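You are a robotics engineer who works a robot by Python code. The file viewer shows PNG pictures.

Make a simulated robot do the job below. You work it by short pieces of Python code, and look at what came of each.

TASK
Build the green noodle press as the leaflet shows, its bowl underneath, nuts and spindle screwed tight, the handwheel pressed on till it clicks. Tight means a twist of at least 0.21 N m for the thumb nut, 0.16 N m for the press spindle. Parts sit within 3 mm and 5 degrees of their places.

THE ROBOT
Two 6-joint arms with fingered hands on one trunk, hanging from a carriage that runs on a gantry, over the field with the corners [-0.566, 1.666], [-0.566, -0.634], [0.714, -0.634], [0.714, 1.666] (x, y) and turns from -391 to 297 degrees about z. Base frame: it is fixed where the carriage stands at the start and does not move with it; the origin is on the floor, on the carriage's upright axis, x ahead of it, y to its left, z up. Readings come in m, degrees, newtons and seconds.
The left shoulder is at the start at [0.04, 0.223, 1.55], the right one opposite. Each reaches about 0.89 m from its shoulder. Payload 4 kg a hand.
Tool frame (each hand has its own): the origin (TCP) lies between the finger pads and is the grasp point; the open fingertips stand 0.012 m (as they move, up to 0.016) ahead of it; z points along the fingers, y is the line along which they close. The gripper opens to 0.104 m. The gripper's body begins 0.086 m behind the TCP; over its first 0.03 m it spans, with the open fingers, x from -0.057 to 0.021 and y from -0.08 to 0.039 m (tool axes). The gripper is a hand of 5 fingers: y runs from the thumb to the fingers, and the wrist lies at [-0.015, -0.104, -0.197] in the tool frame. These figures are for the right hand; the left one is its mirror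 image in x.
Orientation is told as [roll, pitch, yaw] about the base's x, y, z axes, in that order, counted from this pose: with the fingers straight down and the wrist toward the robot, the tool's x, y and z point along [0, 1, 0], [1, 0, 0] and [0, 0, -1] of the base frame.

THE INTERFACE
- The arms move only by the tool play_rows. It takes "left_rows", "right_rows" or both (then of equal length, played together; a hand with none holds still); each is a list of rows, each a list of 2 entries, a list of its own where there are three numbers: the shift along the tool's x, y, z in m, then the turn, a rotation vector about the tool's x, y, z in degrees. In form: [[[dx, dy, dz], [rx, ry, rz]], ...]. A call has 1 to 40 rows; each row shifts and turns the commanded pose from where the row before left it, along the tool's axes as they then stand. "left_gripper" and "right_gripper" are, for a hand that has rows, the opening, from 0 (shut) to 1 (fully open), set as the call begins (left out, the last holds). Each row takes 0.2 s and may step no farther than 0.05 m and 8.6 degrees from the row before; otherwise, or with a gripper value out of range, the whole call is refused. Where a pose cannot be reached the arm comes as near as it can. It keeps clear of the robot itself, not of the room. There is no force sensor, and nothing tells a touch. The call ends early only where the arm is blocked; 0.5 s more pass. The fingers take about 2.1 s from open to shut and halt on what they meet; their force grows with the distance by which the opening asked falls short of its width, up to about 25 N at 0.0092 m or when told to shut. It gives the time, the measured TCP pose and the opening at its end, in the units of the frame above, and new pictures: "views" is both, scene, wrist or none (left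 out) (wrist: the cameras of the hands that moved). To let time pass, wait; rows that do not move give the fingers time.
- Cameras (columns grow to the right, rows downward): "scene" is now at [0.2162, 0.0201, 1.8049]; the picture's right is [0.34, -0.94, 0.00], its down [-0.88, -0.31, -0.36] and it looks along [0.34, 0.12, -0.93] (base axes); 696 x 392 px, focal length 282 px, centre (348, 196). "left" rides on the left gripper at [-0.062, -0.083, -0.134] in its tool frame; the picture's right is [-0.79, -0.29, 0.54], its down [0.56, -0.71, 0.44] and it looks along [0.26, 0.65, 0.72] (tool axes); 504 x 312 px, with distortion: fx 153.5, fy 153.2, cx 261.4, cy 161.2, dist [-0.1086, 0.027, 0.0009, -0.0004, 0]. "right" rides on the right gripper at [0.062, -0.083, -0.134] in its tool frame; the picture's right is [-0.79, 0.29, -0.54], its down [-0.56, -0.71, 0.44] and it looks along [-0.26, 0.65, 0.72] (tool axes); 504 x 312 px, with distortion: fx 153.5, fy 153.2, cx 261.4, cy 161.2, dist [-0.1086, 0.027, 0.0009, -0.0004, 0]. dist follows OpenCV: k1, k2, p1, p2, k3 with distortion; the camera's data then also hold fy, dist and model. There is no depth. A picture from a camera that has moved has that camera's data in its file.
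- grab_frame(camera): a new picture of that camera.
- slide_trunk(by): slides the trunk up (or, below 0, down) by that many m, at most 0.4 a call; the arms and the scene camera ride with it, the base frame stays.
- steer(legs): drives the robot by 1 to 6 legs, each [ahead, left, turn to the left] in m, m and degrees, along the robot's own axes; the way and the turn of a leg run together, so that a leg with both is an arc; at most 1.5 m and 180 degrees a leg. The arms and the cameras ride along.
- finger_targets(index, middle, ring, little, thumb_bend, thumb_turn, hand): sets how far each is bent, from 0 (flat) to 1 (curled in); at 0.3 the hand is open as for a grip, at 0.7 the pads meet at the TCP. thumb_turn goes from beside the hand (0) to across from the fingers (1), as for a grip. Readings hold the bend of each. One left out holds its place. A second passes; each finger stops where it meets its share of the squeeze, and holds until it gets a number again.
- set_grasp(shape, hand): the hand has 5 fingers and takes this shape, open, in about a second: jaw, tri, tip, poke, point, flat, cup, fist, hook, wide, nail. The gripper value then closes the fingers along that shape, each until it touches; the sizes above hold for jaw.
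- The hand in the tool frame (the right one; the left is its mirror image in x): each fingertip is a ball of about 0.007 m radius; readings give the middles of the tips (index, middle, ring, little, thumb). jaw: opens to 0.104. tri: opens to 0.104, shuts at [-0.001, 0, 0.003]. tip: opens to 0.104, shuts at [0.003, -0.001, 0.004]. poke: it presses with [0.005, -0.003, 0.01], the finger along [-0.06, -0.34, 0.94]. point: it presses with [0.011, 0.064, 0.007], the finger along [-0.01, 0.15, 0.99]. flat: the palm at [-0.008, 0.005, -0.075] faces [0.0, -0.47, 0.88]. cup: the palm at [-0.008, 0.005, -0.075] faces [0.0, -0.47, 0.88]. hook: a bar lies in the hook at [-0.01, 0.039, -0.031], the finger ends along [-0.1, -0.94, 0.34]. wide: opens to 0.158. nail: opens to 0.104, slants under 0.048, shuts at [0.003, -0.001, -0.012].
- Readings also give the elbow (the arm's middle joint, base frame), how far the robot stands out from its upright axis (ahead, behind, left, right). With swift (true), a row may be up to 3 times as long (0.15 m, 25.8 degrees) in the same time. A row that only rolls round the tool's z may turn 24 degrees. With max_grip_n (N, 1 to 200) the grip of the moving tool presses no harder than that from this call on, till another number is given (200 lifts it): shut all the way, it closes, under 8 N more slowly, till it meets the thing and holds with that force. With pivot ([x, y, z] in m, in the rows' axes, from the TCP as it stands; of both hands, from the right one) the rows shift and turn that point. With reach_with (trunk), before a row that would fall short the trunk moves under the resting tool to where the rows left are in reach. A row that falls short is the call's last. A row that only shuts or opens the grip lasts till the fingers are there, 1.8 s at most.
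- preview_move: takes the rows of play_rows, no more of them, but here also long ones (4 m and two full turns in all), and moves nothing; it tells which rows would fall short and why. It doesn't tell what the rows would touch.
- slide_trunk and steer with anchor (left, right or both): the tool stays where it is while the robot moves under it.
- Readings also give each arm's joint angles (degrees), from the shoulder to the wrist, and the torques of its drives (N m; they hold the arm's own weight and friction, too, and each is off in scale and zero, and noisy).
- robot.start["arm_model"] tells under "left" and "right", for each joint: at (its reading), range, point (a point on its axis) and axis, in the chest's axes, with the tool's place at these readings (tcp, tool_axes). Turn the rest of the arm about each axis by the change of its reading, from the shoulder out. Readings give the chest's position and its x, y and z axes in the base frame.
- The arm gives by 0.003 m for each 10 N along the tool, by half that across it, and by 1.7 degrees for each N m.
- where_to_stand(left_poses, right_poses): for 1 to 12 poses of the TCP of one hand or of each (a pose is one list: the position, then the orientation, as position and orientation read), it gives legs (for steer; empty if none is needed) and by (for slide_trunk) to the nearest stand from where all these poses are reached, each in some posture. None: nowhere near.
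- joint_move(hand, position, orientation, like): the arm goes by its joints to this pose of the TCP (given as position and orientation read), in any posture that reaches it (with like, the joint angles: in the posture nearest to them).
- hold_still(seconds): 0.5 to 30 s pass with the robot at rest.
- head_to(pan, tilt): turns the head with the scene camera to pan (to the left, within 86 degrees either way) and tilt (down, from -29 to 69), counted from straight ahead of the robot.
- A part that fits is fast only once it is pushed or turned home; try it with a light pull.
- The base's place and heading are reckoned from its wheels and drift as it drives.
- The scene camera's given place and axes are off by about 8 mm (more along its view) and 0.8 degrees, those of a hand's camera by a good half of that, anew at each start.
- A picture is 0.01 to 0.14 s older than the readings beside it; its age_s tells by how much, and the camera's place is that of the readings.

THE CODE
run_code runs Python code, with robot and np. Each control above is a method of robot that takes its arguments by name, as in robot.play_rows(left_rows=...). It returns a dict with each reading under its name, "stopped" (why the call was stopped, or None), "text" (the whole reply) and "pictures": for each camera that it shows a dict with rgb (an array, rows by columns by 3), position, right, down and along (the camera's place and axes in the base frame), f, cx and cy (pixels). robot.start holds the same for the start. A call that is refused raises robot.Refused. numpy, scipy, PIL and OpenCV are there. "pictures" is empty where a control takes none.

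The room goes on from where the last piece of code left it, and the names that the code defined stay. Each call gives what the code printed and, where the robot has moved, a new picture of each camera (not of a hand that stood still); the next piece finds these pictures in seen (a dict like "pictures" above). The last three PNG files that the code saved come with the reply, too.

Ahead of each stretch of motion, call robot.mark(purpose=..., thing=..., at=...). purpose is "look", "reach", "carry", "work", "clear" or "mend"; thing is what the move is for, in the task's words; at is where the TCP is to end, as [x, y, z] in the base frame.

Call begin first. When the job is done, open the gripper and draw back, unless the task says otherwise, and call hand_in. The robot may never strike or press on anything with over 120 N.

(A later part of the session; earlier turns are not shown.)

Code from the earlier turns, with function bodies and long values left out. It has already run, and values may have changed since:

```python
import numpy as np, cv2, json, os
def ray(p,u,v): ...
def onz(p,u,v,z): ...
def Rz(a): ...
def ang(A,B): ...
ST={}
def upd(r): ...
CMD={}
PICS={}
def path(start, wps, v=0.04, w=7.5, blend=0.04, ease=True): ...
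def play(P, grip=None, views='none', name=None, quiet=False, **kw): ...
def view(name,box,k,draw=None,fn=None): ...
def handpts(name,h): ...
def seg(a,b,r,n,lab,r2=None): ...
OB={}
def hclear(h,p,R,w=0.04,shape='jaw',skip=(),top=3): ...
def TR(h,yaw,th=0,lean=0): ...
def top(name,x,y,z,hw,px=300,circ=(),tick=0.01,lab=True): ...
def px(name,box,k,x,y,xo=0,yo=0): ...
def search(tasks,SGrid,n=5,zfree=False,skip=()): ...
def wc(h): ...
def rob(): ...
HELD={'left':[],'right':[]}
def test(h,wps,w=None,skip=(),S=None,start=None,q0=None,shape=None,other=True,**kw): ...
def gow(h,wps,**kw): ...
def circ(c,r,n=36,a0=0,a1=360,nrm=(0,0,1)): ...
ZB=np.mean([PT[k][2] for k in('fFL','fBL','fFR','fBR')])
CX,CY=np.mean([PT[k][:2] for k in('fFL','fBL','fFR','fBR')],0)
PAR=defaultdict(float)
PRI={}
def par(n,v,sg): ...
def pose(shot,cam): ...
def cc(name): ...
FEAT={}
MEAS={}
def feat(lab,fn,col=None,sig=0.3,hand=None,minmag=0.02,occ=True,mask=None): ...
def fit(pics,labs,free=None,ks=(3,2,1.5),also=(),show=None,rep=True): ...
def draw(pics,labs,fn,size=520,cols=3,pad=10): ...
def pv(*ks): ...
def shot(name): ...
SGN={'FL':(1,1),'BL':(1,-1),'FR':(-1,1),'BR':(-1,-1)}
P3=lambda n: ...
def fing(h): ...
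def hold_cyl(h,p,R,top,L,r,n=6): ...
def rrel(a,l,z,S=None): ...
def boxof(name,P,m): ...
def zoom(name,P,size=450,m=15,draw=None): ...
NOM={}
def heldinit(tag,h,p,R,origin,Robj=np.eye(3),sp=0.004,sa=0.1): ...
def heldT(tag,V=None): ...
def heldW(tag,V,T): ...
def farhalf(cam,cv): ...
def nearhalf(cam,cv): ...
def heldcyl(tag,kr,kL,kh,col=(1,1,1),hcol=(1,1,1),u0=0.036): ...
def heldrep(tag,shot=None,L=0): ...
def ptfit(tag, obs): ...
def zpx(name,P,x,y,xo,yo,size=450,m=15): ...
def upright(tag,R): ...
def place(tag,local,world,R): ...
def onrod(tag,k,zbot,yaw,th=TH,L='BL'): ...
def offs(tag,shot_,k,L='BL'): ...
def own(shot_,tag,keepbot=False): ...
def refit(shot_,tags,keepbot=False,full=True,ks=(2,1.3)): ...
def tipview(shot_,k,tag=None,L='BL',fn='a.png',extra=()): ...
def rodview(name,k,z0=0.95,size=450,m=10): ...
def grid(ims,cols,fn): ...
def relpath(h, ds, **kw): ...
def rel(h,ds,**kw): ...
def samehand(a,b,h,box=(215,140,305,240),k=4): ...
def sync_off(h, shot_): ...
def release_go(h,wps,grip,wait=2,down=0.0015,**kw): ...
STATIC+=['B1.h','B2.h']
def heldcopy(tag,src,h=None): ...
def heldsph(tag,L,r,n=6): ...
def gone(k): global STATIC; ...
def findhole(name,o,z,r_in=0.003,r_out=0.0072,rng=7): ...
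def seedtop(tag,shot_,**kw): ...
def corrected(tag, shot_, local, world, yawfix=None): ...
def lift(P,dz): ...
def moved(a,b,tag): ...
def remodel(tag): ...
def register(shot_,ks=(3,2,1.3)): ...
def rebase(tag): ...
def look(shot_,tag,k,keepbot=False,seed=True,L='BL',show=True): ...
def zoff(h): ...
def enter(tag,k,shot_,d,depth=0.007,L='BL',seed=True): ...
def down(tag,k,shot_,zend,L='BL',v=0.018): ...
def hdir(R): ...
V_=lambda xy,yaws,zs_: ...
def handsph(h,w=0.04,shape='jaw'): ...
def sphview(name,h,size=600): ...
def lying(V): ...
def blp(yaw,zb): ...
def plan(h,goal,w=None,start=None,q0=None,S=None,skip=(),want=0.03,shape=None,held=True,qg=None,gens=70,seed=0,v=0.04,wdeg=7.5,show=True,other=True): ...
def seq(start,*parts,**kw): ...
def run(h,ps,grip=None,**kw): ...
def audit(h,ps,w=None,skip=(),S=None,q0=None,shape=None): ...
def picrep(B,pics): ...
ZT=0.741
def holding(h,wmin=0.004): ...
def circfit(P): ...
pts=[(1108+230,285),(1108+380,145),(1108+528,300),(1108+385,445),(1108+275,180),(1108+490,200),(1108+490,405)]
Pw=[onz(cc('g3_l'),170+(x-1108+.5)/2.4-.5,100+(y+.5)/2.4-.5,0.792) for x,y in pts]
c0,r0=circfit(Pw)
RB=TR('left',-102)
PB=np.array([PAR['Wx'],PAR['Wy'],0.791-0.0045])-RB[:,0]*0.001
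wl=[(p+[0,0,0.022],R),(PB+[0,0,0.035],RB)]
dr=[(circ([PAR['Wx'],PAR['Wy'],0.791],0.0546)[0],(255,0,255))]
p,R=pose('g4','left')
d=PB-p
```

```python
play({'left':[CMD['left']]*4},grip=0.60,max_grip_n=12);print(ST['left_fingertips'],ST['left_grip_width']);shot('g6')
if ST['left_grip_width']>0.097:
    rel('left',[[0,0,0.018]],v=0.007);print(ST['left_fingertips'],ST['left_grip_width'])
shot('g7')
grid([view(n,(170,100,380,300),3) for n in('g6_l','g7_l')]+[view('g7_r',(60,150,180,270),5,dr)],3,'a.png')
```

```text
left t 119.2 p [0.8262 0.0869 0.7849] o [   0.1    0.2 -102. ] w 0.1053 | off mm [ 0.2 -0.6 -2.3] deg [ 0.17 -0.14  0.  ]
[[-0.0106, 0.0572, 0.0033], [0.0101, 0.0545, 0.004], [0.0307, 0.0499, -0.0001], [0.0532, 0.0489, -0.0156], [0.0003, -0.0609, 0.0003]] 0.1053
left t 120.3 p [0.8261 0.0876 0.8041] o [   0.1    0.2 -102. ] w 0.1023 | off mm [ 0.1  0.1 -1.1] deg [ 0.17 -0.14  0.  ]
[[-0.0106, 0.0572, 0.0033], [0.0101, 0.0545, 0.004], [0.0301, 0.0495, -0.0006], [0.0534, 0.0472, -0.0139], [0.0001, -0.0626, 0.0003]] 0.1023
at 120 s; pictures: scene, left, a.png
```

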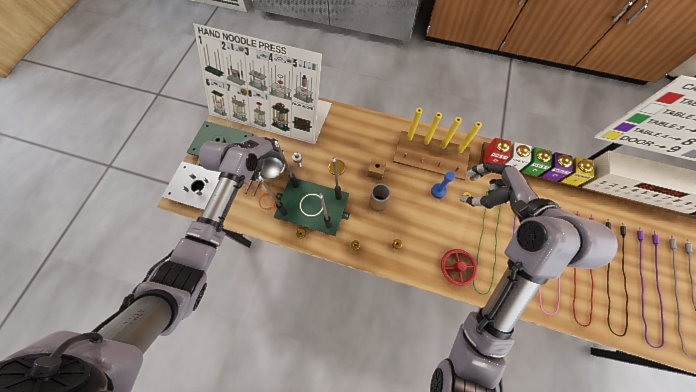

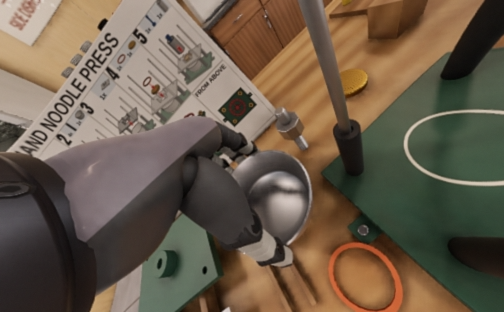

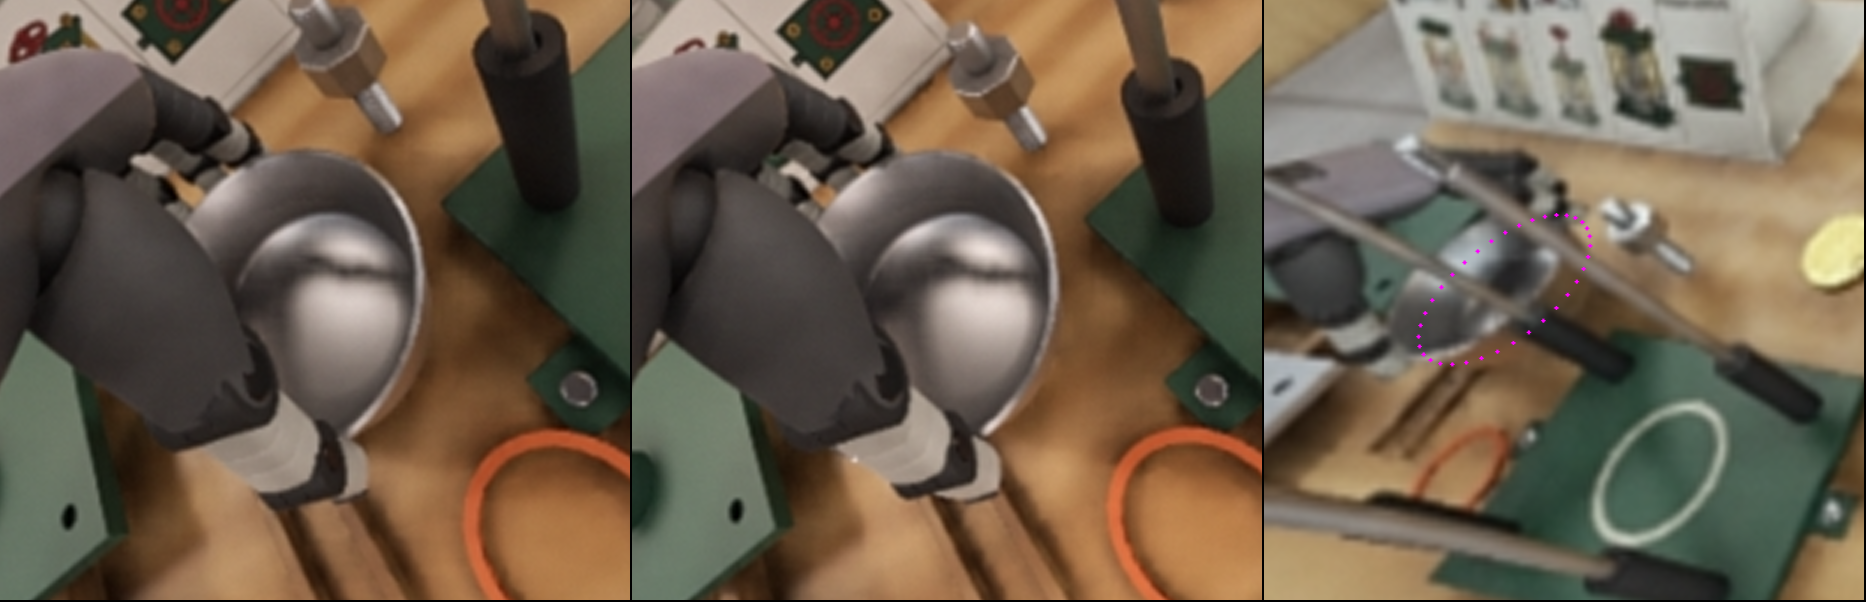

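```python
refit('g6',[],full=False);refit('g7',[],full=False);gone('bowl')
heldinit('HW','left',*pose('g6','left'),[PAR['Wx'],PAR['Wy'],0.791]);PRI['HW:5']=(0,1e-4);par('Wr',0.0546,0.0003)
def hfeat(lab,f,**kw):
    tag=lab.split('.')[0];feat(lab,lambda V,cam,T:f(V,cam,*heldW(tag,V,T)),hand=NOM[tag][0],**kw)
hfeat('HW.o',lambda V,c,o,R:circ(o,V['Wr'],48,nrm=R[:,2]))
fit(P3('g7'),['HW.o'],free=lambda k:k.startswith('HW'),ks=(3,2,1.5),rep=False);heldrep('HW');draw(P3('g7'),['HW.o'],'a.png',size=400);print(heldT('HW'))
def bowlsph():
    t,Ro=heldT('HW');HELD['left']=[(t+Ro@[r_*np.cos(a_),r_*np.sin(a_),z_],0.005) for r_,z_ in((0.050,-0.003),(0.044,-0.024),(0.038,-0.045)) for a_ in np.linspace(0,2*np.pi,16,endpoint=False)]
bowlsph()
for y in(-102,-99,-96,-93):
    E=place('HW',[0,0,-0.05],[CX,CY,ZB],TR('left',y));p,R=wc('left')
    wl=[(p+[0.004,0.0,0.04],R),(np.array([0.835,0.315,0.85]),R),(np.array([E[0][0],0.325,0.85]),E[1]),(np.array([E[0][0],E[0][1],0.85]),E[1])]
    print(y);q=test('left',wl,v=0.025,blend=0.05);test('left',[E],start=wl[-1],q0=q,skip=('base',),v=0.02)
```

```text
g6_s 412 med 0.11 jit [-0.4  0.3  0.4] [-0.   -0.   -0.02]
g6_l 69 med 0.37 jit [-0.2  0.1  1.2] [ 0.01 -0.03  0.23]
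g6_r 303 med 0.19 jit [-0.1 -0.4  0.4] [-0.06 -0.02  0.05]
g7_s 402 med 0.12 jit [-0.2  0.2  0.3] [-0.   -0.01 -0.02]
g7_l 77 med 0.31 jit [0.2 0.2 1.1] [-0.07 -0.13  0.17]
g7_r 297 med 0.19 jit [ 0.1 -0.4  0.6] [-0.05 -0.01  0.05]
HW d [ 1.   2.  -0.2] rot [ 1.81 -0.94  0.  ] sd [0.14 0.18 0.3 ] [0.25 0.29 0.01]
(array([ 0.002 , -0.0009, -0.0045]), array([[ 0.9788, -0.2047, -0.008 ],
       [-0.2044, -0.9784,  0.0313],
       [-0.0142, -0.029 , -0.9995]]))
-102
left rows 26 err 0.0000 margin 17 jump 7 q5 -41 other 0.300 [ -4.  -3. 106.   4. -64. -11.] [(0.0078, 'rodFL', 'palm'), (0.0168, 'rodFR', 'held'), (0.017, 'SFL', 'held')]
left rows 4 err 0.0000 margin 20 jump 3 q5 -55 other 0.300 [ -4.  -3.  97.   5. -55. -11.] [(0.0085, 'rodFL', 'wrist'), (0.0137, 'table', 'held'), (0.0207, 'SBL', 't3')]
-99
left rows 26 err 0.0000 margin 16 jump 8 q5 -41 other 0.293 [ -4.  -4. 106.   1. -63.  -8.] [(0.0096, 'rodFL', 'palm'), (0.0163, 'rodFR', 'held'), (0.0166, 'SFR', 'held')]
left rows 4 err 0.0000 margin 19 jump 3 q5 -54 other 0.294 [ -4.  -4.  97.   2. -54.  -8.] [(0.0115, 'rodFL', 'wrist'), (0.0137, 'table', 'held'), (0.0168, 'SBL', 't3')]
-96
left rows 26 err 0.0000 margin 14 jump 8 q5 -41 other 0.287 [ -4.  -5. 105.  -2. -63.  -5.] [(0.0116, 'rodFL', 'palm'), (0.0163, 'rodFR', 'held'), (0.0166, 'SFR', 'held')]
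left rows 4 err 0.0000 margin 18 jump 3 q5 -53 other 0.288 [ -4.  -5.  96.  -1. -53.  -4.] [(0.013, 'SBL', 't3'), (0.0137, 'table', 'held'), (0.0146, 'rodFL', 'wrist')]
-93
left rows 26 err 0.0000 margin 12 jump 8 q5 -41 other 0.281 [ -4.  -6. 105.  -5. -62.  -2.] [(0.0124, 'rodFL', 'palm'), (0.0139, 'rodBL', 't3'), (0.0166, 'rodFR', 'held')]
left rows 4 err 0.0000 margin 17 jump 3 q5 -53 other 0.282 [ -4.  -6.  96.  -5. -53.  -1.] [(0.0093, 'SBL', 't3'), (0.0137, 'table', 'held'), (0.015, 'rodBL', 't3')]
at 120 s; pictures: a.png
```

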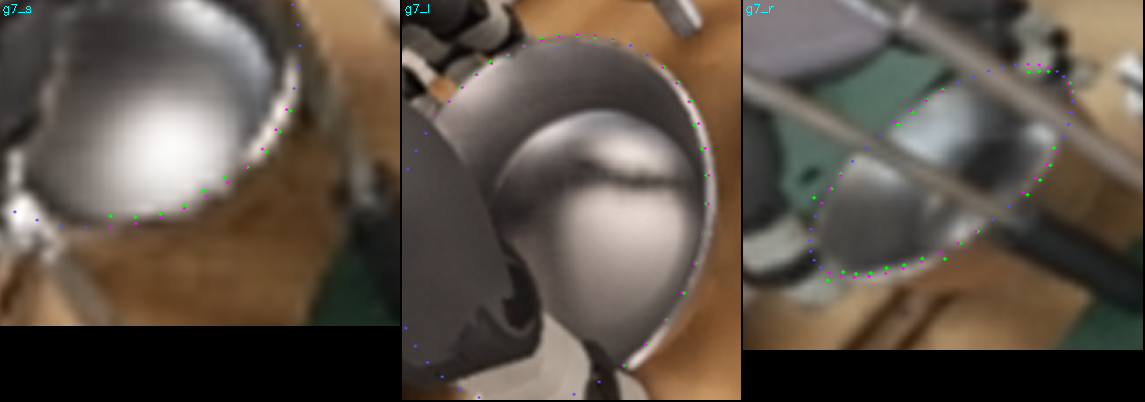

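```python
FEAT['HW.o']['col']=(0.3,-0.3,-1);remodel('HW')
for i in range(6): PAR['HW:%d'%i]=0
fit(P3('g7')+P3('g6'),['HW.o'],free=lambda k:k.startswith('HW'),ks=(3,2,1.5),rep=False);heldrep('HW');bowlsph()
E=place('HW',[0,0,-0.05],[CX,CY,ZB],TR('left',-96));p,R=wc('left')
wl=[(p+[0.004,0.0,0.04],R),(np.array([0.835,0.315,0.85]),R),(np.array([E[0][0]-0.002,0.33,0.85]),E[1]),(np.array([E[0][0]-0.002,0.27,0.85]),E[1]),(np.array([E[0][0]-0.001,E[0][1],0.848]),E[1]),lift(E,0.012)]
test('left',wl,v=0.025,blend=0.04,skip=('base',))
robot.mark(purpose="carry",thing="bowl",at=[float(v) for v in E[0]])
gow('left',wl,v=0.025,blend=0.04);print(ST['left_fingertips'],ST['left_grip_width']);shot('g8');refit('g8',[],full=False)
rebase('HW');fit(P3('g8'),['HW.o'],free=lambda k:k.startswith('HW'),ks=(2,1.5),rep=False);heldrep('HW');draw(P3('g8'),['HW.o'],'a.png',size=400)
o,R=heldW('HW',PAR,pose('g8','left'));print(((o-R[:,2]*0.05-[CX,CY,ZB])*1000).round(1),np.degrees(R[:2,2]).round(2))
```

```text
HW d [ 0.8  3.4 -0.2] rot [ 0.72 -1.37 -0.  ] sd [0.07 0.13 0.2 ] [0.18 0.2  0.01]
left rows 28 err 0.0000 margin 13 jump 8 q5 -40 other 0.288 [ -4.  -4.  98.  -1. -57.  -4.] [(0.0106, 'rodFL', 'palm'), (0.0133, 'SBL', 't3'), (0.0167, 'SFR', 'held')]
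left t 126.4 p [0.6579 0.1627 0.8109] o [ -1.   -0.6 -95.9] w 0.1027 | off mm [ 0.6 -0.1 -1.3] deg [ 0.2  -0.12  0.1 ]
[[-0.0106, 0.0572, 0.0033], [0.0101, 0.0545, 0.004], [0.0301, 0.0495, -0.0006], [0.0534, 0.0472, -0.0139], [0.0001, -0.0626, 0.0003]] 0.1027
g8_s 345 med 0.11 jit [-0.3  0.3  0.5] [ 0.   -0.01 -0.01]
g8_l 106 med 0.34 jit [0.9 0.2 0.1] [-0.04  0.02 -0.03]
g8_r 272 med 0.16 jit [ 0.  -0.6  0.3] [-0.05 -0.05  0.08]
HW d [ 0.1 -0.  -0.9] rot [-0.55 -0.83  0.  ] sd [0.1  0.17 0.3 ] [0.28 0.29 0.01]
[2.4 0.2 9.6] [-1.02  0.3 ]
at 126 s; pictures: scene, left, a.png
```

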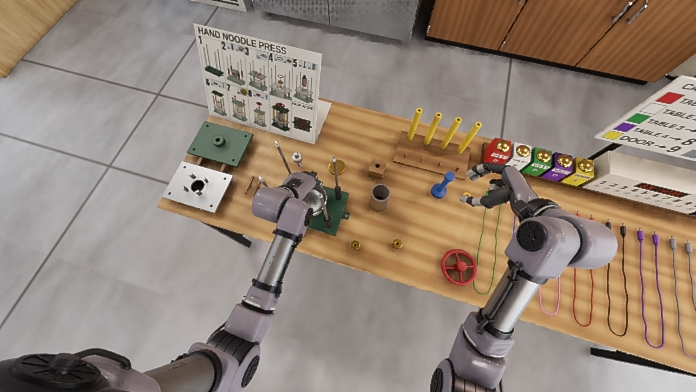

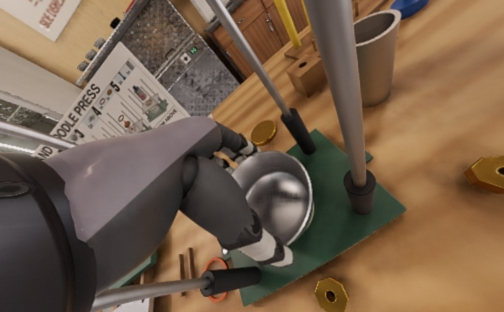

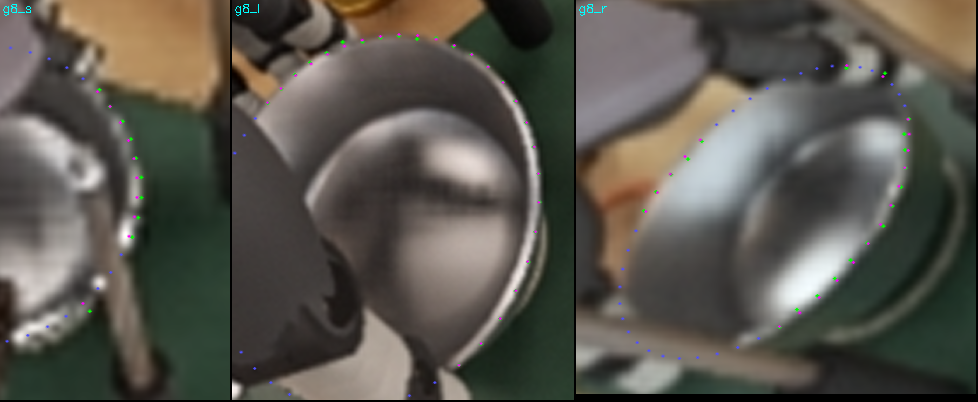

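```python
rel('left',[[-0.0018,-0.0003,-0.003],[-0.0018,-0.0003,-0.0105]],v=0.004,blend=0)
HELD['left']=[];p,R=wc('left');test('left',[(p+[0,0,0.045],R)],w=0.125)
robot.mark(purpose="clear",thing="bowl",at=[float(v) for v in p+[0,0,0.045]])
release_go('left',[(p+[0,0,0.045],R)],0.78,wait=3,down=0,v=0.015);print(ST['left_grip_width']);shot('g9');refit('g9',[],full=False)
for k in [k for k in MEAS if k[1]=='bowl.o']: MEAS.pop(k)
for k,v,sg in(('Wx',CX,.01),('Wy',CY,.01),('Wz',ZB+0.05,.001)): par(k,v,sg)
feat('bowl.o',lambda V,c:circ([V['Wx'],V['Wy'],V['Wz']],V['Wr'],48),(-0.3,-0.6,-1))
fit(P3('g9'),['bowl.o'],free=lambda k:k in('Wx','Wy','Wz'),ks=(3,2,1.5),rep=False);print((PAR['Wx']-CX)*1000,(PAR['Wy']-CY)*1000,PAR['Wz']-ZB);draw(P3('g9'),['bowl.o'],'a.png',size=400)
```

```text
left t 127.6 p [0.6556 0.1629 0.8016] o [ -1.   -0.6 -95.9] w 0.104 | off mm [ 0.1  0.4 -0.1] deg [ 0.2  -0.12  0.1 ]
left rows 2 err 0.0000 margin 18 jump 4 q5 -59 other 0.286 [ -3.  -5. 104.  -1. -63.  -4.] [(0.0146, 'rodFL', 'wrist'), (0.018, 'rodBL', 'f3'), (0.019, 'rodFR', 'wr')]
left t 130.5 p [0.6556 0.1637 0.845 ] o [ -0.9  -0.6 -95.9] w 0.1234 | off mm [ 0.1  1.2 -1.7] deg [ 0.19 -0.22  0.1 ]
0.1234
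g9_s 338 med 0.10 jit [-0.2  0.2  0.4] [ 0.   -0.01 -0.01]
g9_l 135 med 0.32 jit [ 0.5 -0.5  1. ] [0.01 0.02 0.01]
g9_r 272 med 0.16 jit [-0.  -0.6  0.3] [-0.04 -0.04  0.06]
-0.5246344538516468 0.6289660844595035 0.05035212651707777
at 130 s; pictures: scene, left, a.png
```

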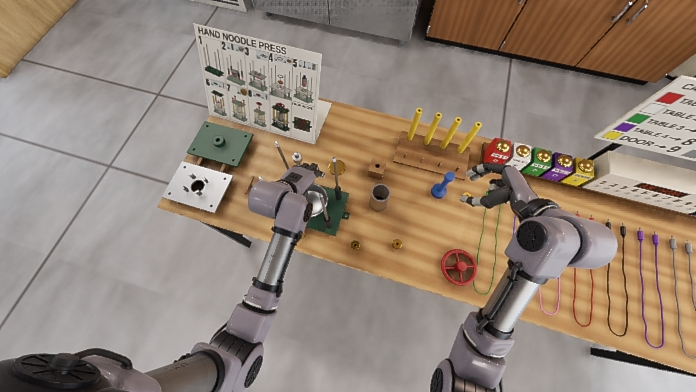

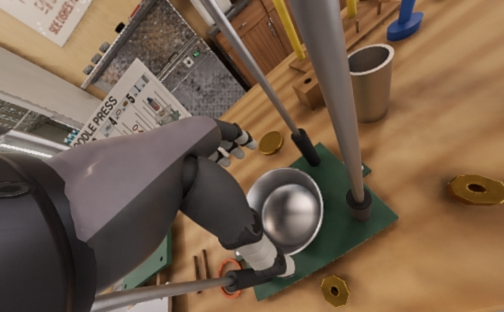

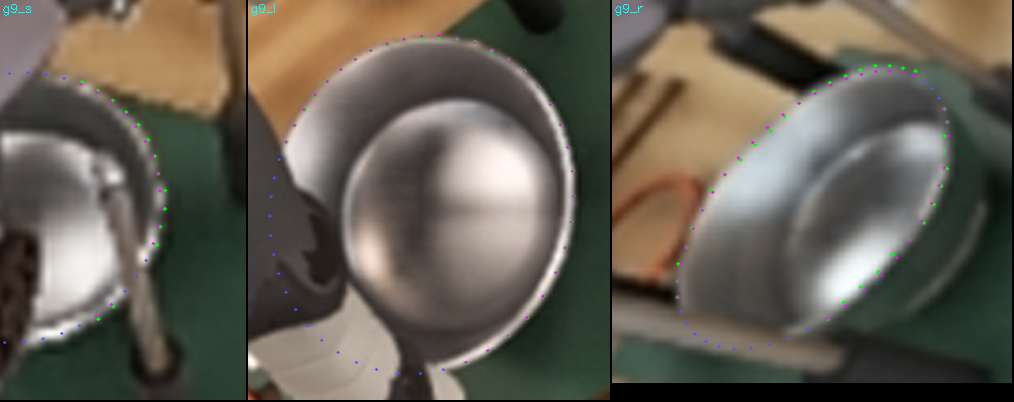

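```python
OB['bowl']=('c',CX,CY,0.055,ZB,ZB+0.05)
pv('tx','ty','ta','tz','tA','tB','tH','th')
OB['steel']=('b',[PAR['tx'],PAR['ty'],PAR['tz']-0.003],[.094,.068,.003])
for k,(a_,b_) in SGN.items(): OB['stud'+k]=('c',PAR['tx']+a_*0.023,PAR['ty']+b_*0.023,0.006,0.769,0.79)
RS=TR('left',-90);PS=np.array([PAR['tx']-0.001,PAR['ty']+0.0433,PAR['tz']-0.003+0.0035])
print(hclear('left',PS,RS,0.066,'tri',skip=('steel',),top=4))
p,R=wc('left');ex=path((p,R),[(p+[-0.002,0.03,0.003],R),(p+[-0.002,0.14,0.005],R)],0.03);q=audit('left',ex,0.066,shape='tri')
ps=plan('left',(PS+[0,0,0.045],RS),w=0.066,shape='tri',start=ex[-1],q0=q,gens=30);q=audit('left',ps,0.066,q0=q,shape='tri');audit('left',path(ps[-1],[(PS,RS)]),0.066,q0=q,shape='tri',skip=('steel',))
for z in(1.03,0.93,0.835):
    for y in(-96,-90,-84): print(z,y,hclear('left',[CX-0.001,CY+0.0433,z],TR('left',y),0.066,'tri',top=2))
_=search({'P':V_(PS[:2],(-90,),(0.77,0.9)),'I':V_([CX,CY+0.0433],(-90,),(0.835,0.95,1.04))},np.array([rob(),rob()+[0,0.05,0,0],rob()+[0,0,0,0.05],rob()+[0,0.05,0,0.04],rob()+[0,0.04,-5,0]]),8)
```

```text
tx=1.0385(0.5) ty=0.2151(0.5) ta=0.0004(1.1) tz=0.7691(0.6) tA=0.0946(0.2) tB=0.0679(0.1) tH=0.0219(0.1) th=0.0046(0.1)
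[(-0.0084, 'studFL', 'f2'), (0.0016, 'studBR', 'd0'), (0.0033, 'studBL', 'd1'), (0.0102, 'studFR', 't0')]
left rows 6 err 0.0000 margin 13 jump 5 q5 -60 [-27. -10. 125.  -2. -60. -10.] [(0.0137, 'rodFL', 'palm'), (0.0315, 'rodBL', 'palm'), (0.0328, 'bowl', 't1')]
left plan rows 12 len 0.40 (direct 0.39) minclear 0.020 lack 0.000 margin 13 q5 -25 q [-24.  56.  84.  62. -26.  -5.]
left rows 12 err 0.0000 margin 17 jump 12 q5 -25 [-24.  56.  84.  62. -26.  -5.] [(0.0202, 'studFR', 't0'), (0.0205, 'studFL', 't1'), (0.0245, 'studBL', 't1')]
left rows 2 err 0.0000 margin 46 jump 7 q5 -27 [-16.  48.  74.  65. -28. -19.] [(-0.0084, 'studFL', 'f2'), (0.0016, 'studBR', 'd0'), (0.0033, 'studBL', 'd1')]
1.03 -96 [(0.0428, 'rodFL', 'f3'), (0.0633, 'rodBR', 'd0')]
1.03 -90 [(0.0397, 'rodFL', 'f3'), (0.067, 'rodBR', 'd0')]
1.03 -84 [(0.0373, 'rodFL', 'f3'), (0.0645, 'rodBL', 'd1')]
0.93 -96 [(0.0128, 'rodFL', 'palm'), (0.0474, 'rodFR', 'palm')]
0.93 -90 [(0.0132, 'rodFL', 'palm'), (0.0471, 'rodFR', 'palm')]
0.93 -84 [(0.0136, 'rodFL', 'palm'), (0.0463, 'rodFR', 'palm')]
0.835 -96 [(0.012, 'rodFL', 'palm'), (0.0193, 'bowl', 't1')]
0.835 -90 [(0.0132, 'rodFL', 'palm'), (0.0193, 'bowl', 't1')]
0.835 -84 [(0.0136, 'rodFL', 'palm'), (0.0193, 'bowl', 't1')]
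[  0.4452   0.6892 -93.       1.4008] 12.5 [('P', -90, 25), ('I', -90, 12)]
[  0.4452   0.6892 -93.       1.3608] 11.7 [('P', -90, 20), ('I', -90, 11)]
[  0.4452   0.6392 -93.       1.4108] 9.5 [('P', -90, 13), ('I', -90, 9)]
{'P': 25, 'I': 12}
at 130 s; pictures: none, as the robot has not moved
```

```python
q=audit('left',ex,0.11);q=audit('left',ps,0.066,q0=q)
robot.mark(purpose="reach",thing="steel plate",at=[float(v) for v in PS])
run('left',ex+ps,0.42);print(ST['left_bend'],ST['left_fingertips'],ST['left_grip_width']);shot('h0')
STATIC=[l for l in STATIC if not l.startswith('base.r')]
refit('h0',[],full=False)
view('h0_l',(170,100,400,312),4,handpts('h0_l','left')[:1]+[(circ([PAR['tx'],PAR['ty'],PAR['tz']],0.022)[0],(255,0,255))],'a.png');
```

```text
left rows 6 err 0.0000 margin 13 jump 5 q5 -60 [-27. -10. 125.  -2. -60. -10.] [(0.0137, 'rodFL', 'palm'), (0.019, 'rodBL', 't3'), (0.035, 'bowl', 't1')]
left rows 12 err 0.0000 margin 17 jump 12 q5 -25 [-24.  56.  84.  62. -26.  -5.] [(0.0202, 'studFR', 't0'), (0.0205, 'studFL', 't1'), (0.0245, 'studBL', 't1')]
left t 134.4 p [1.0375 0.2586 0.8155] o [ -0.3   0.  -90. ] w 0.0654 | off mm [-0.4  0.4  0.9] deg [0.  0.3 0. ]
[0.45, 0.44, 0.44, 0.44, 0.45, 0.99] [[-0.0082, 0.0391, 0.0039], [0.0101, 0.0391, 0.0047], [0.0291, 0.0404, 0.0005], [0.0518, 0.0403, -0.0116], [0.0004, -0.042, 0.0025]] 0.0654
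h0_s 380 med 0.11 jit [-0.2  0.3  0.5] [ 0.   -0.01 -0.02]
h0_l 115 med 0.23 jit [1.7 0.  0.8] [ 0.14  0.21 -0.03]
h0_r 288 med 0.18 jit [-0.  -0.5  0.4] [-0.03 -0.03  0.07]
at 134 s; pictures: scene, left, a.png
```

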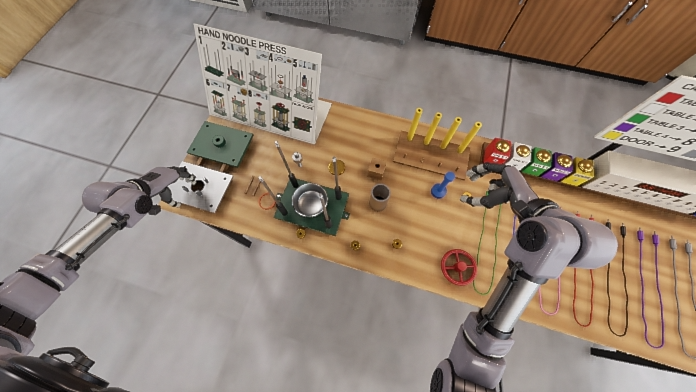

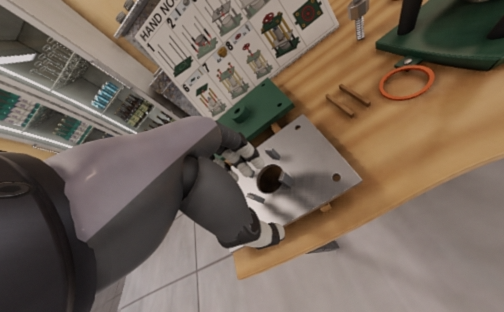

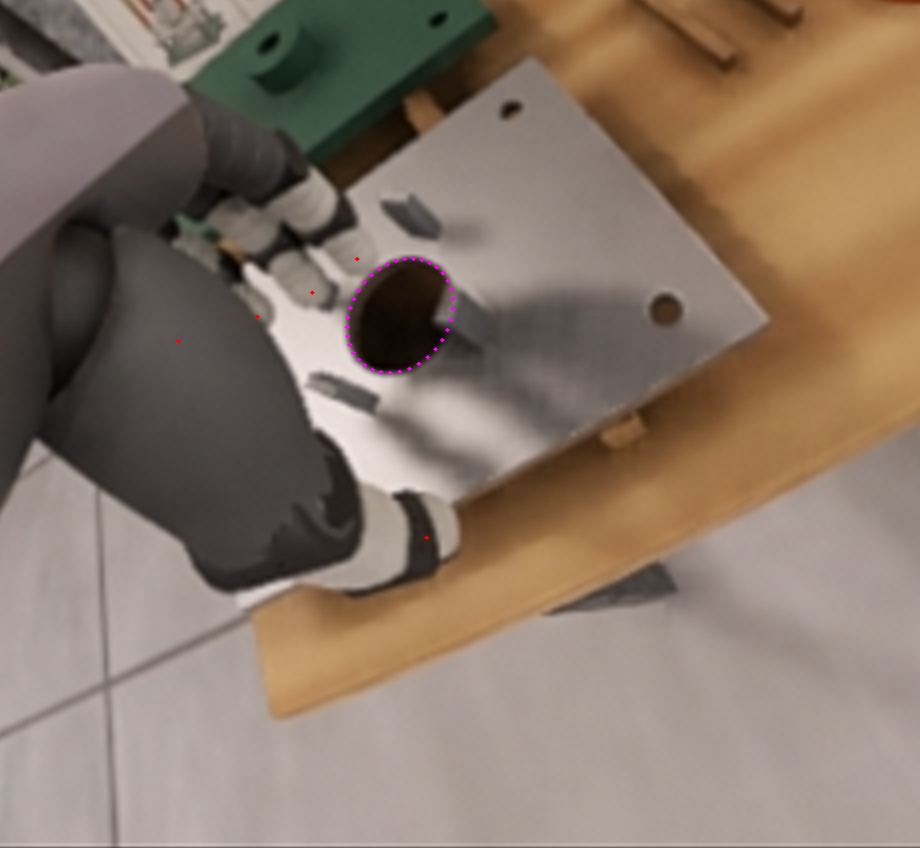

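```python
P_=lambda x,y:px('h0_l',(170,100),4,x,y)
def height(base,topx,z0):
    B_=onz(*base,z0);o,r=ray(*topx);t=((B_-o)[:2]@r[:2])/(r[:2]@r[:2]);return B_,(o+r*t)[2]-z0,np.linalg.norm((o+r*t-B_)[:2])
c0=np.array([PAR['tx'],PAR['ty'],0])
for b_,t_ in(((432,232),(397,202)),((372,403),(322,381)),((486,338),(448,305))):
    B_,hh,e=height(P_(*b_),P_(*t_),PAR['tz']);print((B_-c0).round(4),round(hh,4),round(e,4))
grid([top('h0_l',PAR['tx'],PAR['ty'],PAR['tz'],0.05,450),top('h0_l',PAR['tx'],PAR['ty'],PAR['tz']+0.02,0.05,450),zoom('f3_l',np.array([[0.945,0.15,0.77],[0.945,0.0,0.76]]),450,30),zoom('d3_l',np.array([[0.945,0.15,0.77],[1.1,0.28,0.76],[0.945,0.28,0.76]]),550,15)],4,'a.png')
```

```text
[-0.0251 -0.022   0.7691] 0.0247 0.0011
[0.0212 0.0256 0.7691] 0.0291 0.0003
[-0.0247  0.0273  0.7691] 0.0289 0.0003
at 134 s; pictures: a.png
```

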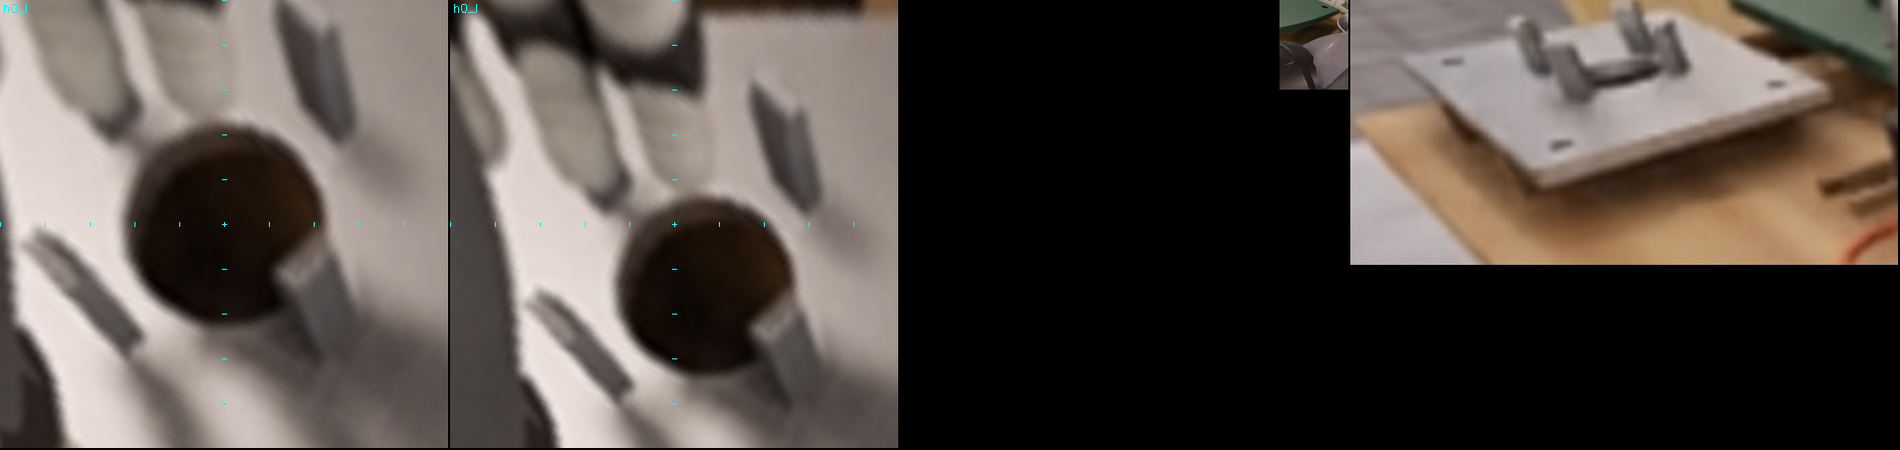

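```python
def ft(h,**kw):
    r=robot.finger_targets(hand=h,**kw);upd(r);print(ST[h+'_bend'],(np.array(ST[h+'_fingertips'])*1000).round(1).tolist(),ST[h+'_grip_width'],r.get('stopped'));return r
ft('left',index=0.48,middle=0.48,ring=0.0,little=1.0,thumb_bend=0.485)
shot('h1');refit('h1',[],full=False)
_hs=handsph
CUSTOM={}
def handsph(h,w=0.04,shape='jaw'):
    if h in CUSTOM and shape!='force':
        P,r,l=_hs(h,w,'tri');k=[i for i in range(len(l)) if l[i] not in('f2','d2','t2')];P,r,l=P[k],r[k],[l[i] for i in k]
        m=1 if h=='right' else -1;S=seg([-0.029*m,0.028,-0.061],CUSTOM[h],0.011,9,'ring',0.007)
        return np.vstack([P,[s_[0] for s_ in S]]),np.r_[r,[s_[1] for s_ in S]],l+['ring']*9
    return _hs(h,w,shape)
CUSTOM['left']=np.array(ST['left_fingertips'][2])
for k,(a_,b_) in SGN.items(): OB['stud'+k]=('b',[PAR['tx']+a_*0.0235,PAR['ty']+b_*0.0235,PAR['tz']+0.014],[0.0025,0.0055,0.014],Rz(np.degrees(np.arctan2(b_,a_))))
def plategrasp(th,lean,cx,cy,z):
    R=TR('left',-90,th,lean);tips=np.array(ST['left_fingertips']);f=(tips[0]+tips[1])/2
    return np.array([cx,cy+0.0078,z-0.0045])-R@f,R
for th in(0,-7):
    for lean in(-6,0,6):
        G=plategrasp(th,lean,PAR['tx'],PAR['ty'],PAR['tz']);print(th,lean,(G[1]@[0,1,0]).round(2),hclear('left',*G,0.057,skip=('steel',),top=4))
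grid([sphview('h1_s','left',600)],1,'a.png')
```

```text
[0.48, 0.48, 0.25, 0.58, 0.48, 0.99] [[-9.1, 36.1, 4.1], [10.6, 36.5, 4.1], [31.5, 66.3, -5.6], [47.7, 21.3, -8.7], [-0.8, -37.1, 3.3]] 0.0581 None
h1_s 380 med 0.12 jit [-0.2  0.4  0.4] [ 0.   -0.01 -0.02]
h1_l 115 med 0.21 jit [ 1.6 -0.   0.7] [ 0.1   0.19 -0.  ]
h1_r 293 med 0.18 jit [-0.1 -0.5  0.5] [-0.05 -0.04  0.08]
0 -6 [ 0.   -0.99  0.1 ] [(-0.0054, 'studBL', 'ring'), (0.0076, 'studFL', 'ring'), (0.009, 'studBR', 'f0'), (0.0101, 'table', 't4')]
0 0 [ 0. -1.  0.] [(-0.0052, 'studBL', 'ring'), (0.0056, 'studBR', 'f0'), (0.0107, 'studFL', 'f3'), (0.011, 'studFR', 't0')]
0 6 [ 0.   -0.99 -0.1 ] [(-0.0049, 'studBL', 'ring'), (0.0023, 'studBR', 'f0'), (0.0096, 'studFL', 'f3'), (0.011, 'studFR', 't0')]
-7 -6 [ 0.   -0.99  0.1 ] [(-0.0063, 'studBL', 'ring'), (0.0053, 'studBR', 'f0'), (0.0091, 'studFL', 'f3'), (0.01, 'table', 't4')]
-7 0 [ 0. -1.  0.] [(-0.0063, 'studBL', 'ring'), (0.0021, 'studBR', 'f0'), (0.0074, 'studFL', 'f3'), (0.0113, 'studFR', 't0')]
-7 6 [ 0.   -0.99 -0.1 ] [(-0.0068, 'studBL', 'ring'), (-0.001, 'studBR', 'f0'), (0.0065, 'studFL', 'f3'), (0.0112, 'studFR', 't0')]
at 136 s; pictures: scene, left, a.png
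```

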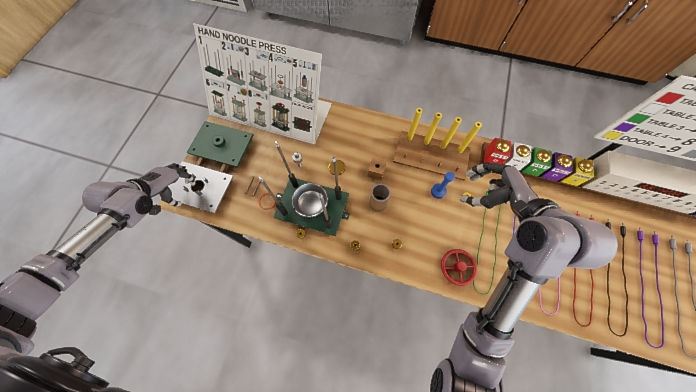

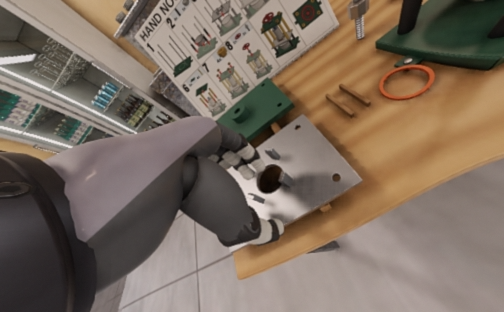

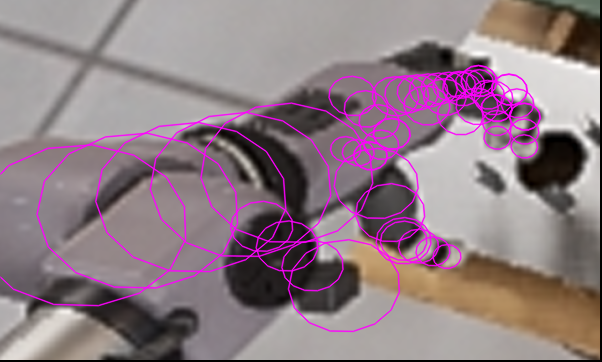

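```python
r=robot.grab_frame(camera='left');print([k for k in r]);
if 'left_bend' not in r: r=robot.hold_still(seconds=0.5)
upd(r);print(r['time'],ST['left_bend'],(np.array(ST['left_fingertips'])*1000).round(1).tolist())
CUSTOM['left']=np.array(ST['left_fingertips'][2])
for th in(0,-7):
    for lean in(-8,-5,0):
        G=plategrasp(th,lean,PAR['tx'],PAR['ty'],PAR['tz']);print(th,lean,hclear('left',*G,0.057,skip=('steel',),top=4))
```

```text
['stopped', 'text', 'taken', 'pictures']
136.2 [0.48, 0.48, 0.17, 0.67, 0.48, 0.99] [[-9.1, 36.1, 4.1], [10.6, 36.5, 4.1], [33.4, 78.2, -10.3], [44.8, 10.3, -10.1], [-0.8, -37.1, 3.3]]
0 -8 [(-0.0036, 'studBL', 'ring'), (0.0075, 'table', 't4'), (0.0101, 'studBR', 'f0'), (0.011, 'studFR', 't0')]
0 -5 [(-0.0047, 'studBL', 'ring'), (0.0084, 'studBR', 'f0'), (0.011, 'studFR', 't0'), (0.0113, 'table', 't4')]
0 0 [(-0.0056, 'studBL', 'ring'), (0.0056, 'studBR', 'f0'), (0.0107, 'studFL', 'f3'), (0.011, 'studFR', 't0')]
-7 -8 [(-0.0055, 'studBL', 'ring'), (0.0064, 'studBR', 'f0'), (0.0074, 'table', 't4'), (0.0098, 'studFL', 'f3')]
-7 -5 [(-0.0068, 'studBL', 'ring'), (0.0048, 'studBR', 'f0'), (0.0087, 'studFL', 'f3'), (0.0112, 'table', 't4')]
-7 0 [(-0.0087, 'studBL', 'ring'), (0.0021, 'studBR', 'f0'), (0.0074, 'studFL', 'f3'), (0.0113, 'studFR', 't0')]
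at 136 s; pictures: scene
```

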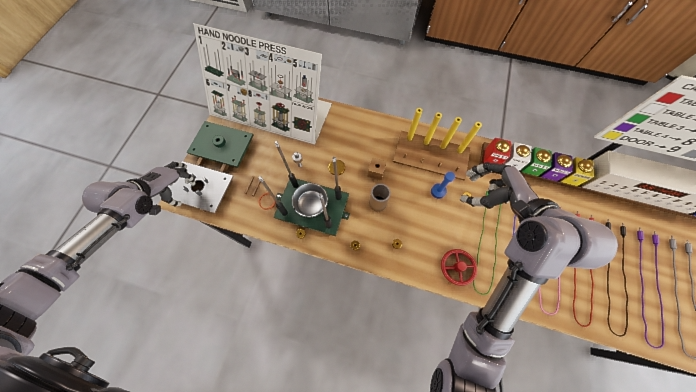

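```python
def wait(t):
    r=robot.hold_still(seconds=t);upd(r);return r
wait(1.8);print(ST['left_bend'],(np.array(ST['left_fingertips'])*1000).round(1).tolist())
CUSTOM['left']=np.array(ST['left_fingertips'][2])
for th in(0,-7):
    for lean in(-8,-5,0):
        G=plategrasp(th,lean,PAR['tx'],PAR['ty'],PAR['tz']);print(th,lean,hclear('left',*G,0.057,skip=('steel',),top=4))
shot('h2');refit('h2',[],full=False)
grid([view('h2_s',(120,140,220,220),7,handpts('h2_s','left')[:1]),view('h2_l',(190,110,320,260),4,handpts('h2_l','left')[:1])],2,'a.png')
```

```text
[0.48, 0.48, 0.01, 0.79, 0.48, 0.99] [[-9.1, 36.1, 4.1], [10.6, 36.5, 4.1], [35.2, 96.7, -22.9], [40.6, -15.3, -21.6], [-0.8, -37.1, 3.3]]
0 -8 [(0.005, 'studBL', 'ring'), (0.0075, 'table', 't4'), (0.0101, 'studBR', 'f0'), (0.011, 'studFR', 't0')]
0 -5 [(0.0036, 'studBL', 'ring'), (0.0084, 'studBR', 'f0'), (0.011, 'studFR', 't0'), (0.0113, 'table', 't4')]
0 0 [(0.0021, 'studBL', 'ring'), (0.0056, 'studBR', 'f0'), (0.0107, 'studFL', 'f3'), (0.011, 'studFR', 't0')]
-7 -8 [(0.0063, 'studBL', 'ring'), (0.0064, 'studBR', 'f0'), (0.0074, 'table', 't4'), (0.0098, 'studFL', 'f3')]
-7 -5 [(0.0048, 'studBR', 'f0'), (0.0052, 'studBL', 'ring'), (0.0087, 'studFL', 'f3'), (0.0112, 'table', 't4')]
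-7 0 [(0.0021, 'studBR', 'f0'), (0.0041, 'studBL', 'ring'), (0.0074, 'studFL', 'f3'), (0.0113, 'studFR', 't0')]
h2_s 380 med 0.11 jit [-0.2  0.4  0.4] [ 0.   -0.01 -0.02]
h2_l 114 med 0.20 jit [ 1.5 -0.1  0.7] [ 0.1   0.18 -0.01]
h2_r 293 med 0.18 jit [-0.1 -0.5  0.6] [-0.02 -0.03  0.08]
at 138 s; pictures: scene, a.png
```

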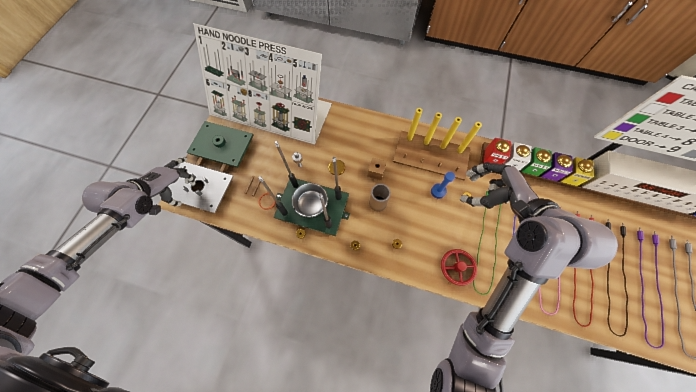

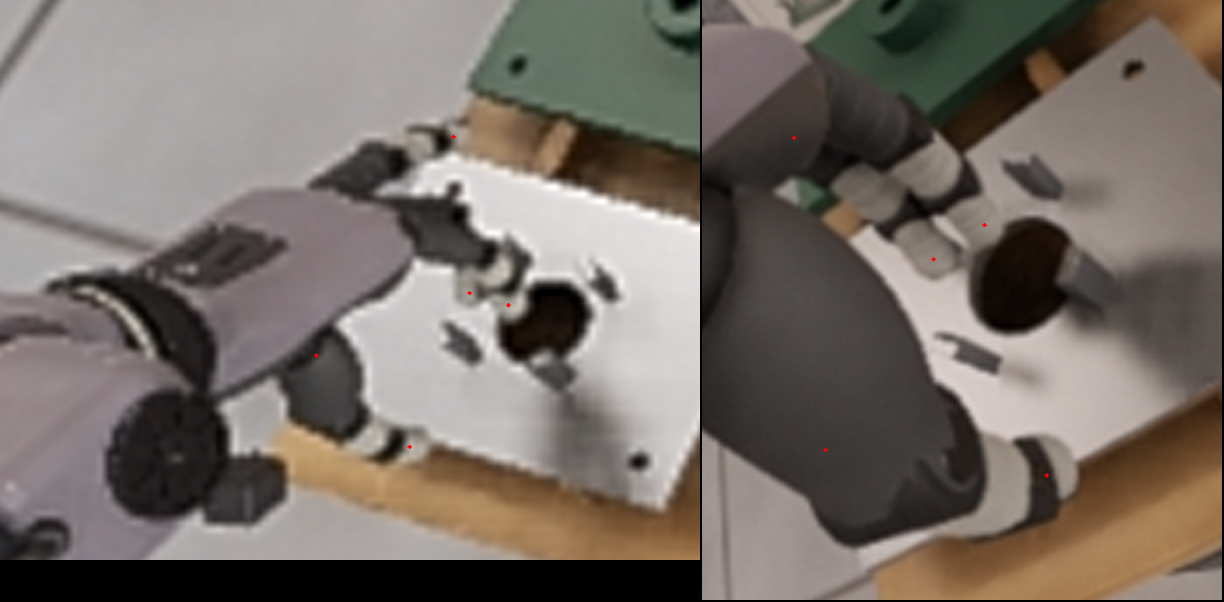

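```python
G=plategrasp(-3,-7,PAR['tx'],PAR['ty']-0.0013,PAR['tz']);print(hclear('left',*G,0.057,skip=('steel',),top=4))
def toward(h,shot_,G):
    p,R=pose(shot_,h);c_,C_=wc(h);return c_+(G[0]-p),G[1]@R.T@C_
T=toward('left','h2',G);gow('left',[lift(T,0.03),lift(T,0.019)],v=0.012,w=5,blend=0.005);shot('h3');refit('h3',[],full=False)
p,R=pose('h3','left');print((p-G[0])*1000,ang(R,G[1]),ST['left_bend']);print('tips',((p+np.array(ST['left_fingertips'])@R.T-[PAR['tx'],PAR['ty'],PAR['tz']])*1000).round(1))
draw(['h3_l'],[l for l in STATIC if l.startswith('steel')],'a.png',size=700,pad=25)
```

```text
[(0.0057, 'studBL', 'ring'), (0.0071, 'studBR', 'f0'), (0.0088, 'table', 't4'), (0.0104, 'studFL', 'f3')]
left t 139.5 p [1.0362 0.2581 0.782 ] o [  3.4  -7.  -90. ] w 0.0579 | off mm [-0.8  0.  -0.6] deg [ 0.2  -0.19 -0.06]
h3_s 375 med 0.11 jit [-0.2  0.3  0.5] [ 0.   -0.01 -0.02]
h3_l 95 med 0.28 jit [1.6 0.2 2.4] [ 0.04 -0.19 -0.2 ]
h3_r 296 med 0.19 jit [-0.2 -0.6  0.6] [-0.02 -0.04  0.08]
[-0.2448  1.1721 19.5394] 0.5908804269020261 [0.48, 0.48, 0.0, 0.82, 0.48, 0.99]
tips [[-10.2   7.8  14.4]
 [  9.4   7.5  15.6]
 [ 32.2 -49.4  51.5]
 [ 36.3  65.9  42.6]
 [ -1.6  80.6   6.8]]
at 139 s; pictures: scene, left, a.png
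```

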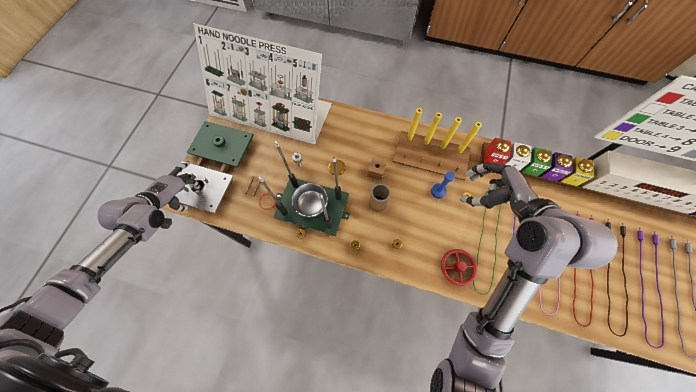

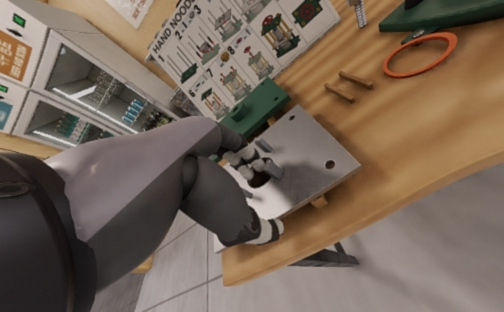

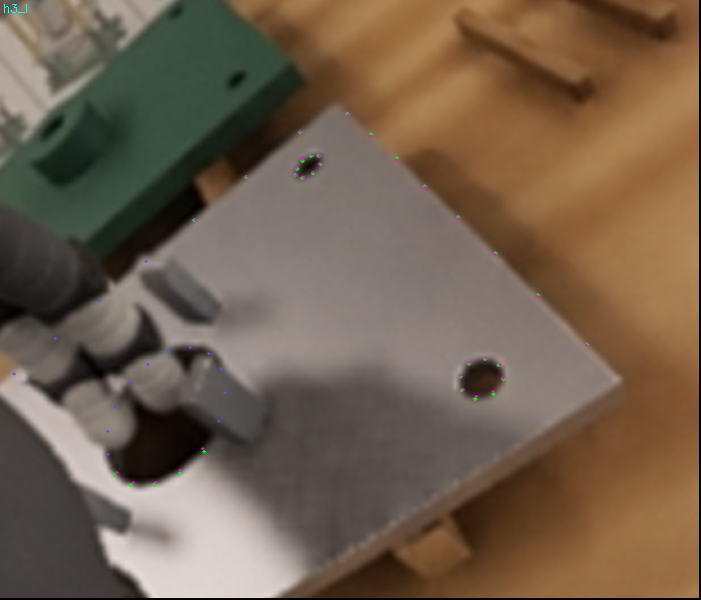

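```python
rel('left',[[0.0003,-0.0011,-0.004],[0.0003,-0.0011,-0.0195]],v=0.006,blend=0);shot('h4');refit('h4',[],full=False)
p,R=pose('h4','left');print(ST['left_bend']);print('tips',((p+np.array(ST['left_fingertips'])@R.T-[PAR['tx'],PAR['ty'],PAR['tz']])*1000).round(1))
draw(['h4_l'],[l for l in STATIC if l.startswith('steel')],'a.png',size=700,pad=25)
```

```text
left t 141.0 p [1.0365 0.2578 0.7627] o [  3.4  -7.  -90. ] w 0.0579 | off mm [-0.8  0.8 -0.4] deg [ 0.2  -0.19 -0.06]
h4_s 380 med 0.13 jit [-0.2  0.4  0.5] [ 0.   -0.01 -0.02]
h4_l 92 med 0.51 jit [ 1.3 -0.7  1.8] [ 0.03 -0.21 -0.17]
h4_r 285 med 0.16 jit [-0.3 -0.5  0.6] [-0.02 -0.05  0.08]
[0.48, 0.48, 0.0, 0.86, 0.48, 0.99]
tips [[-10.3   6.1  -5.3]
 [  9.3   5.8  -4. ]
 [ 32.2 -51.1  31.8]
 [ 34.8  69.1  31.4]
 [ -1.8  78.9 -12.8]]
at 141 s; pictures: scene, left, a.png
```

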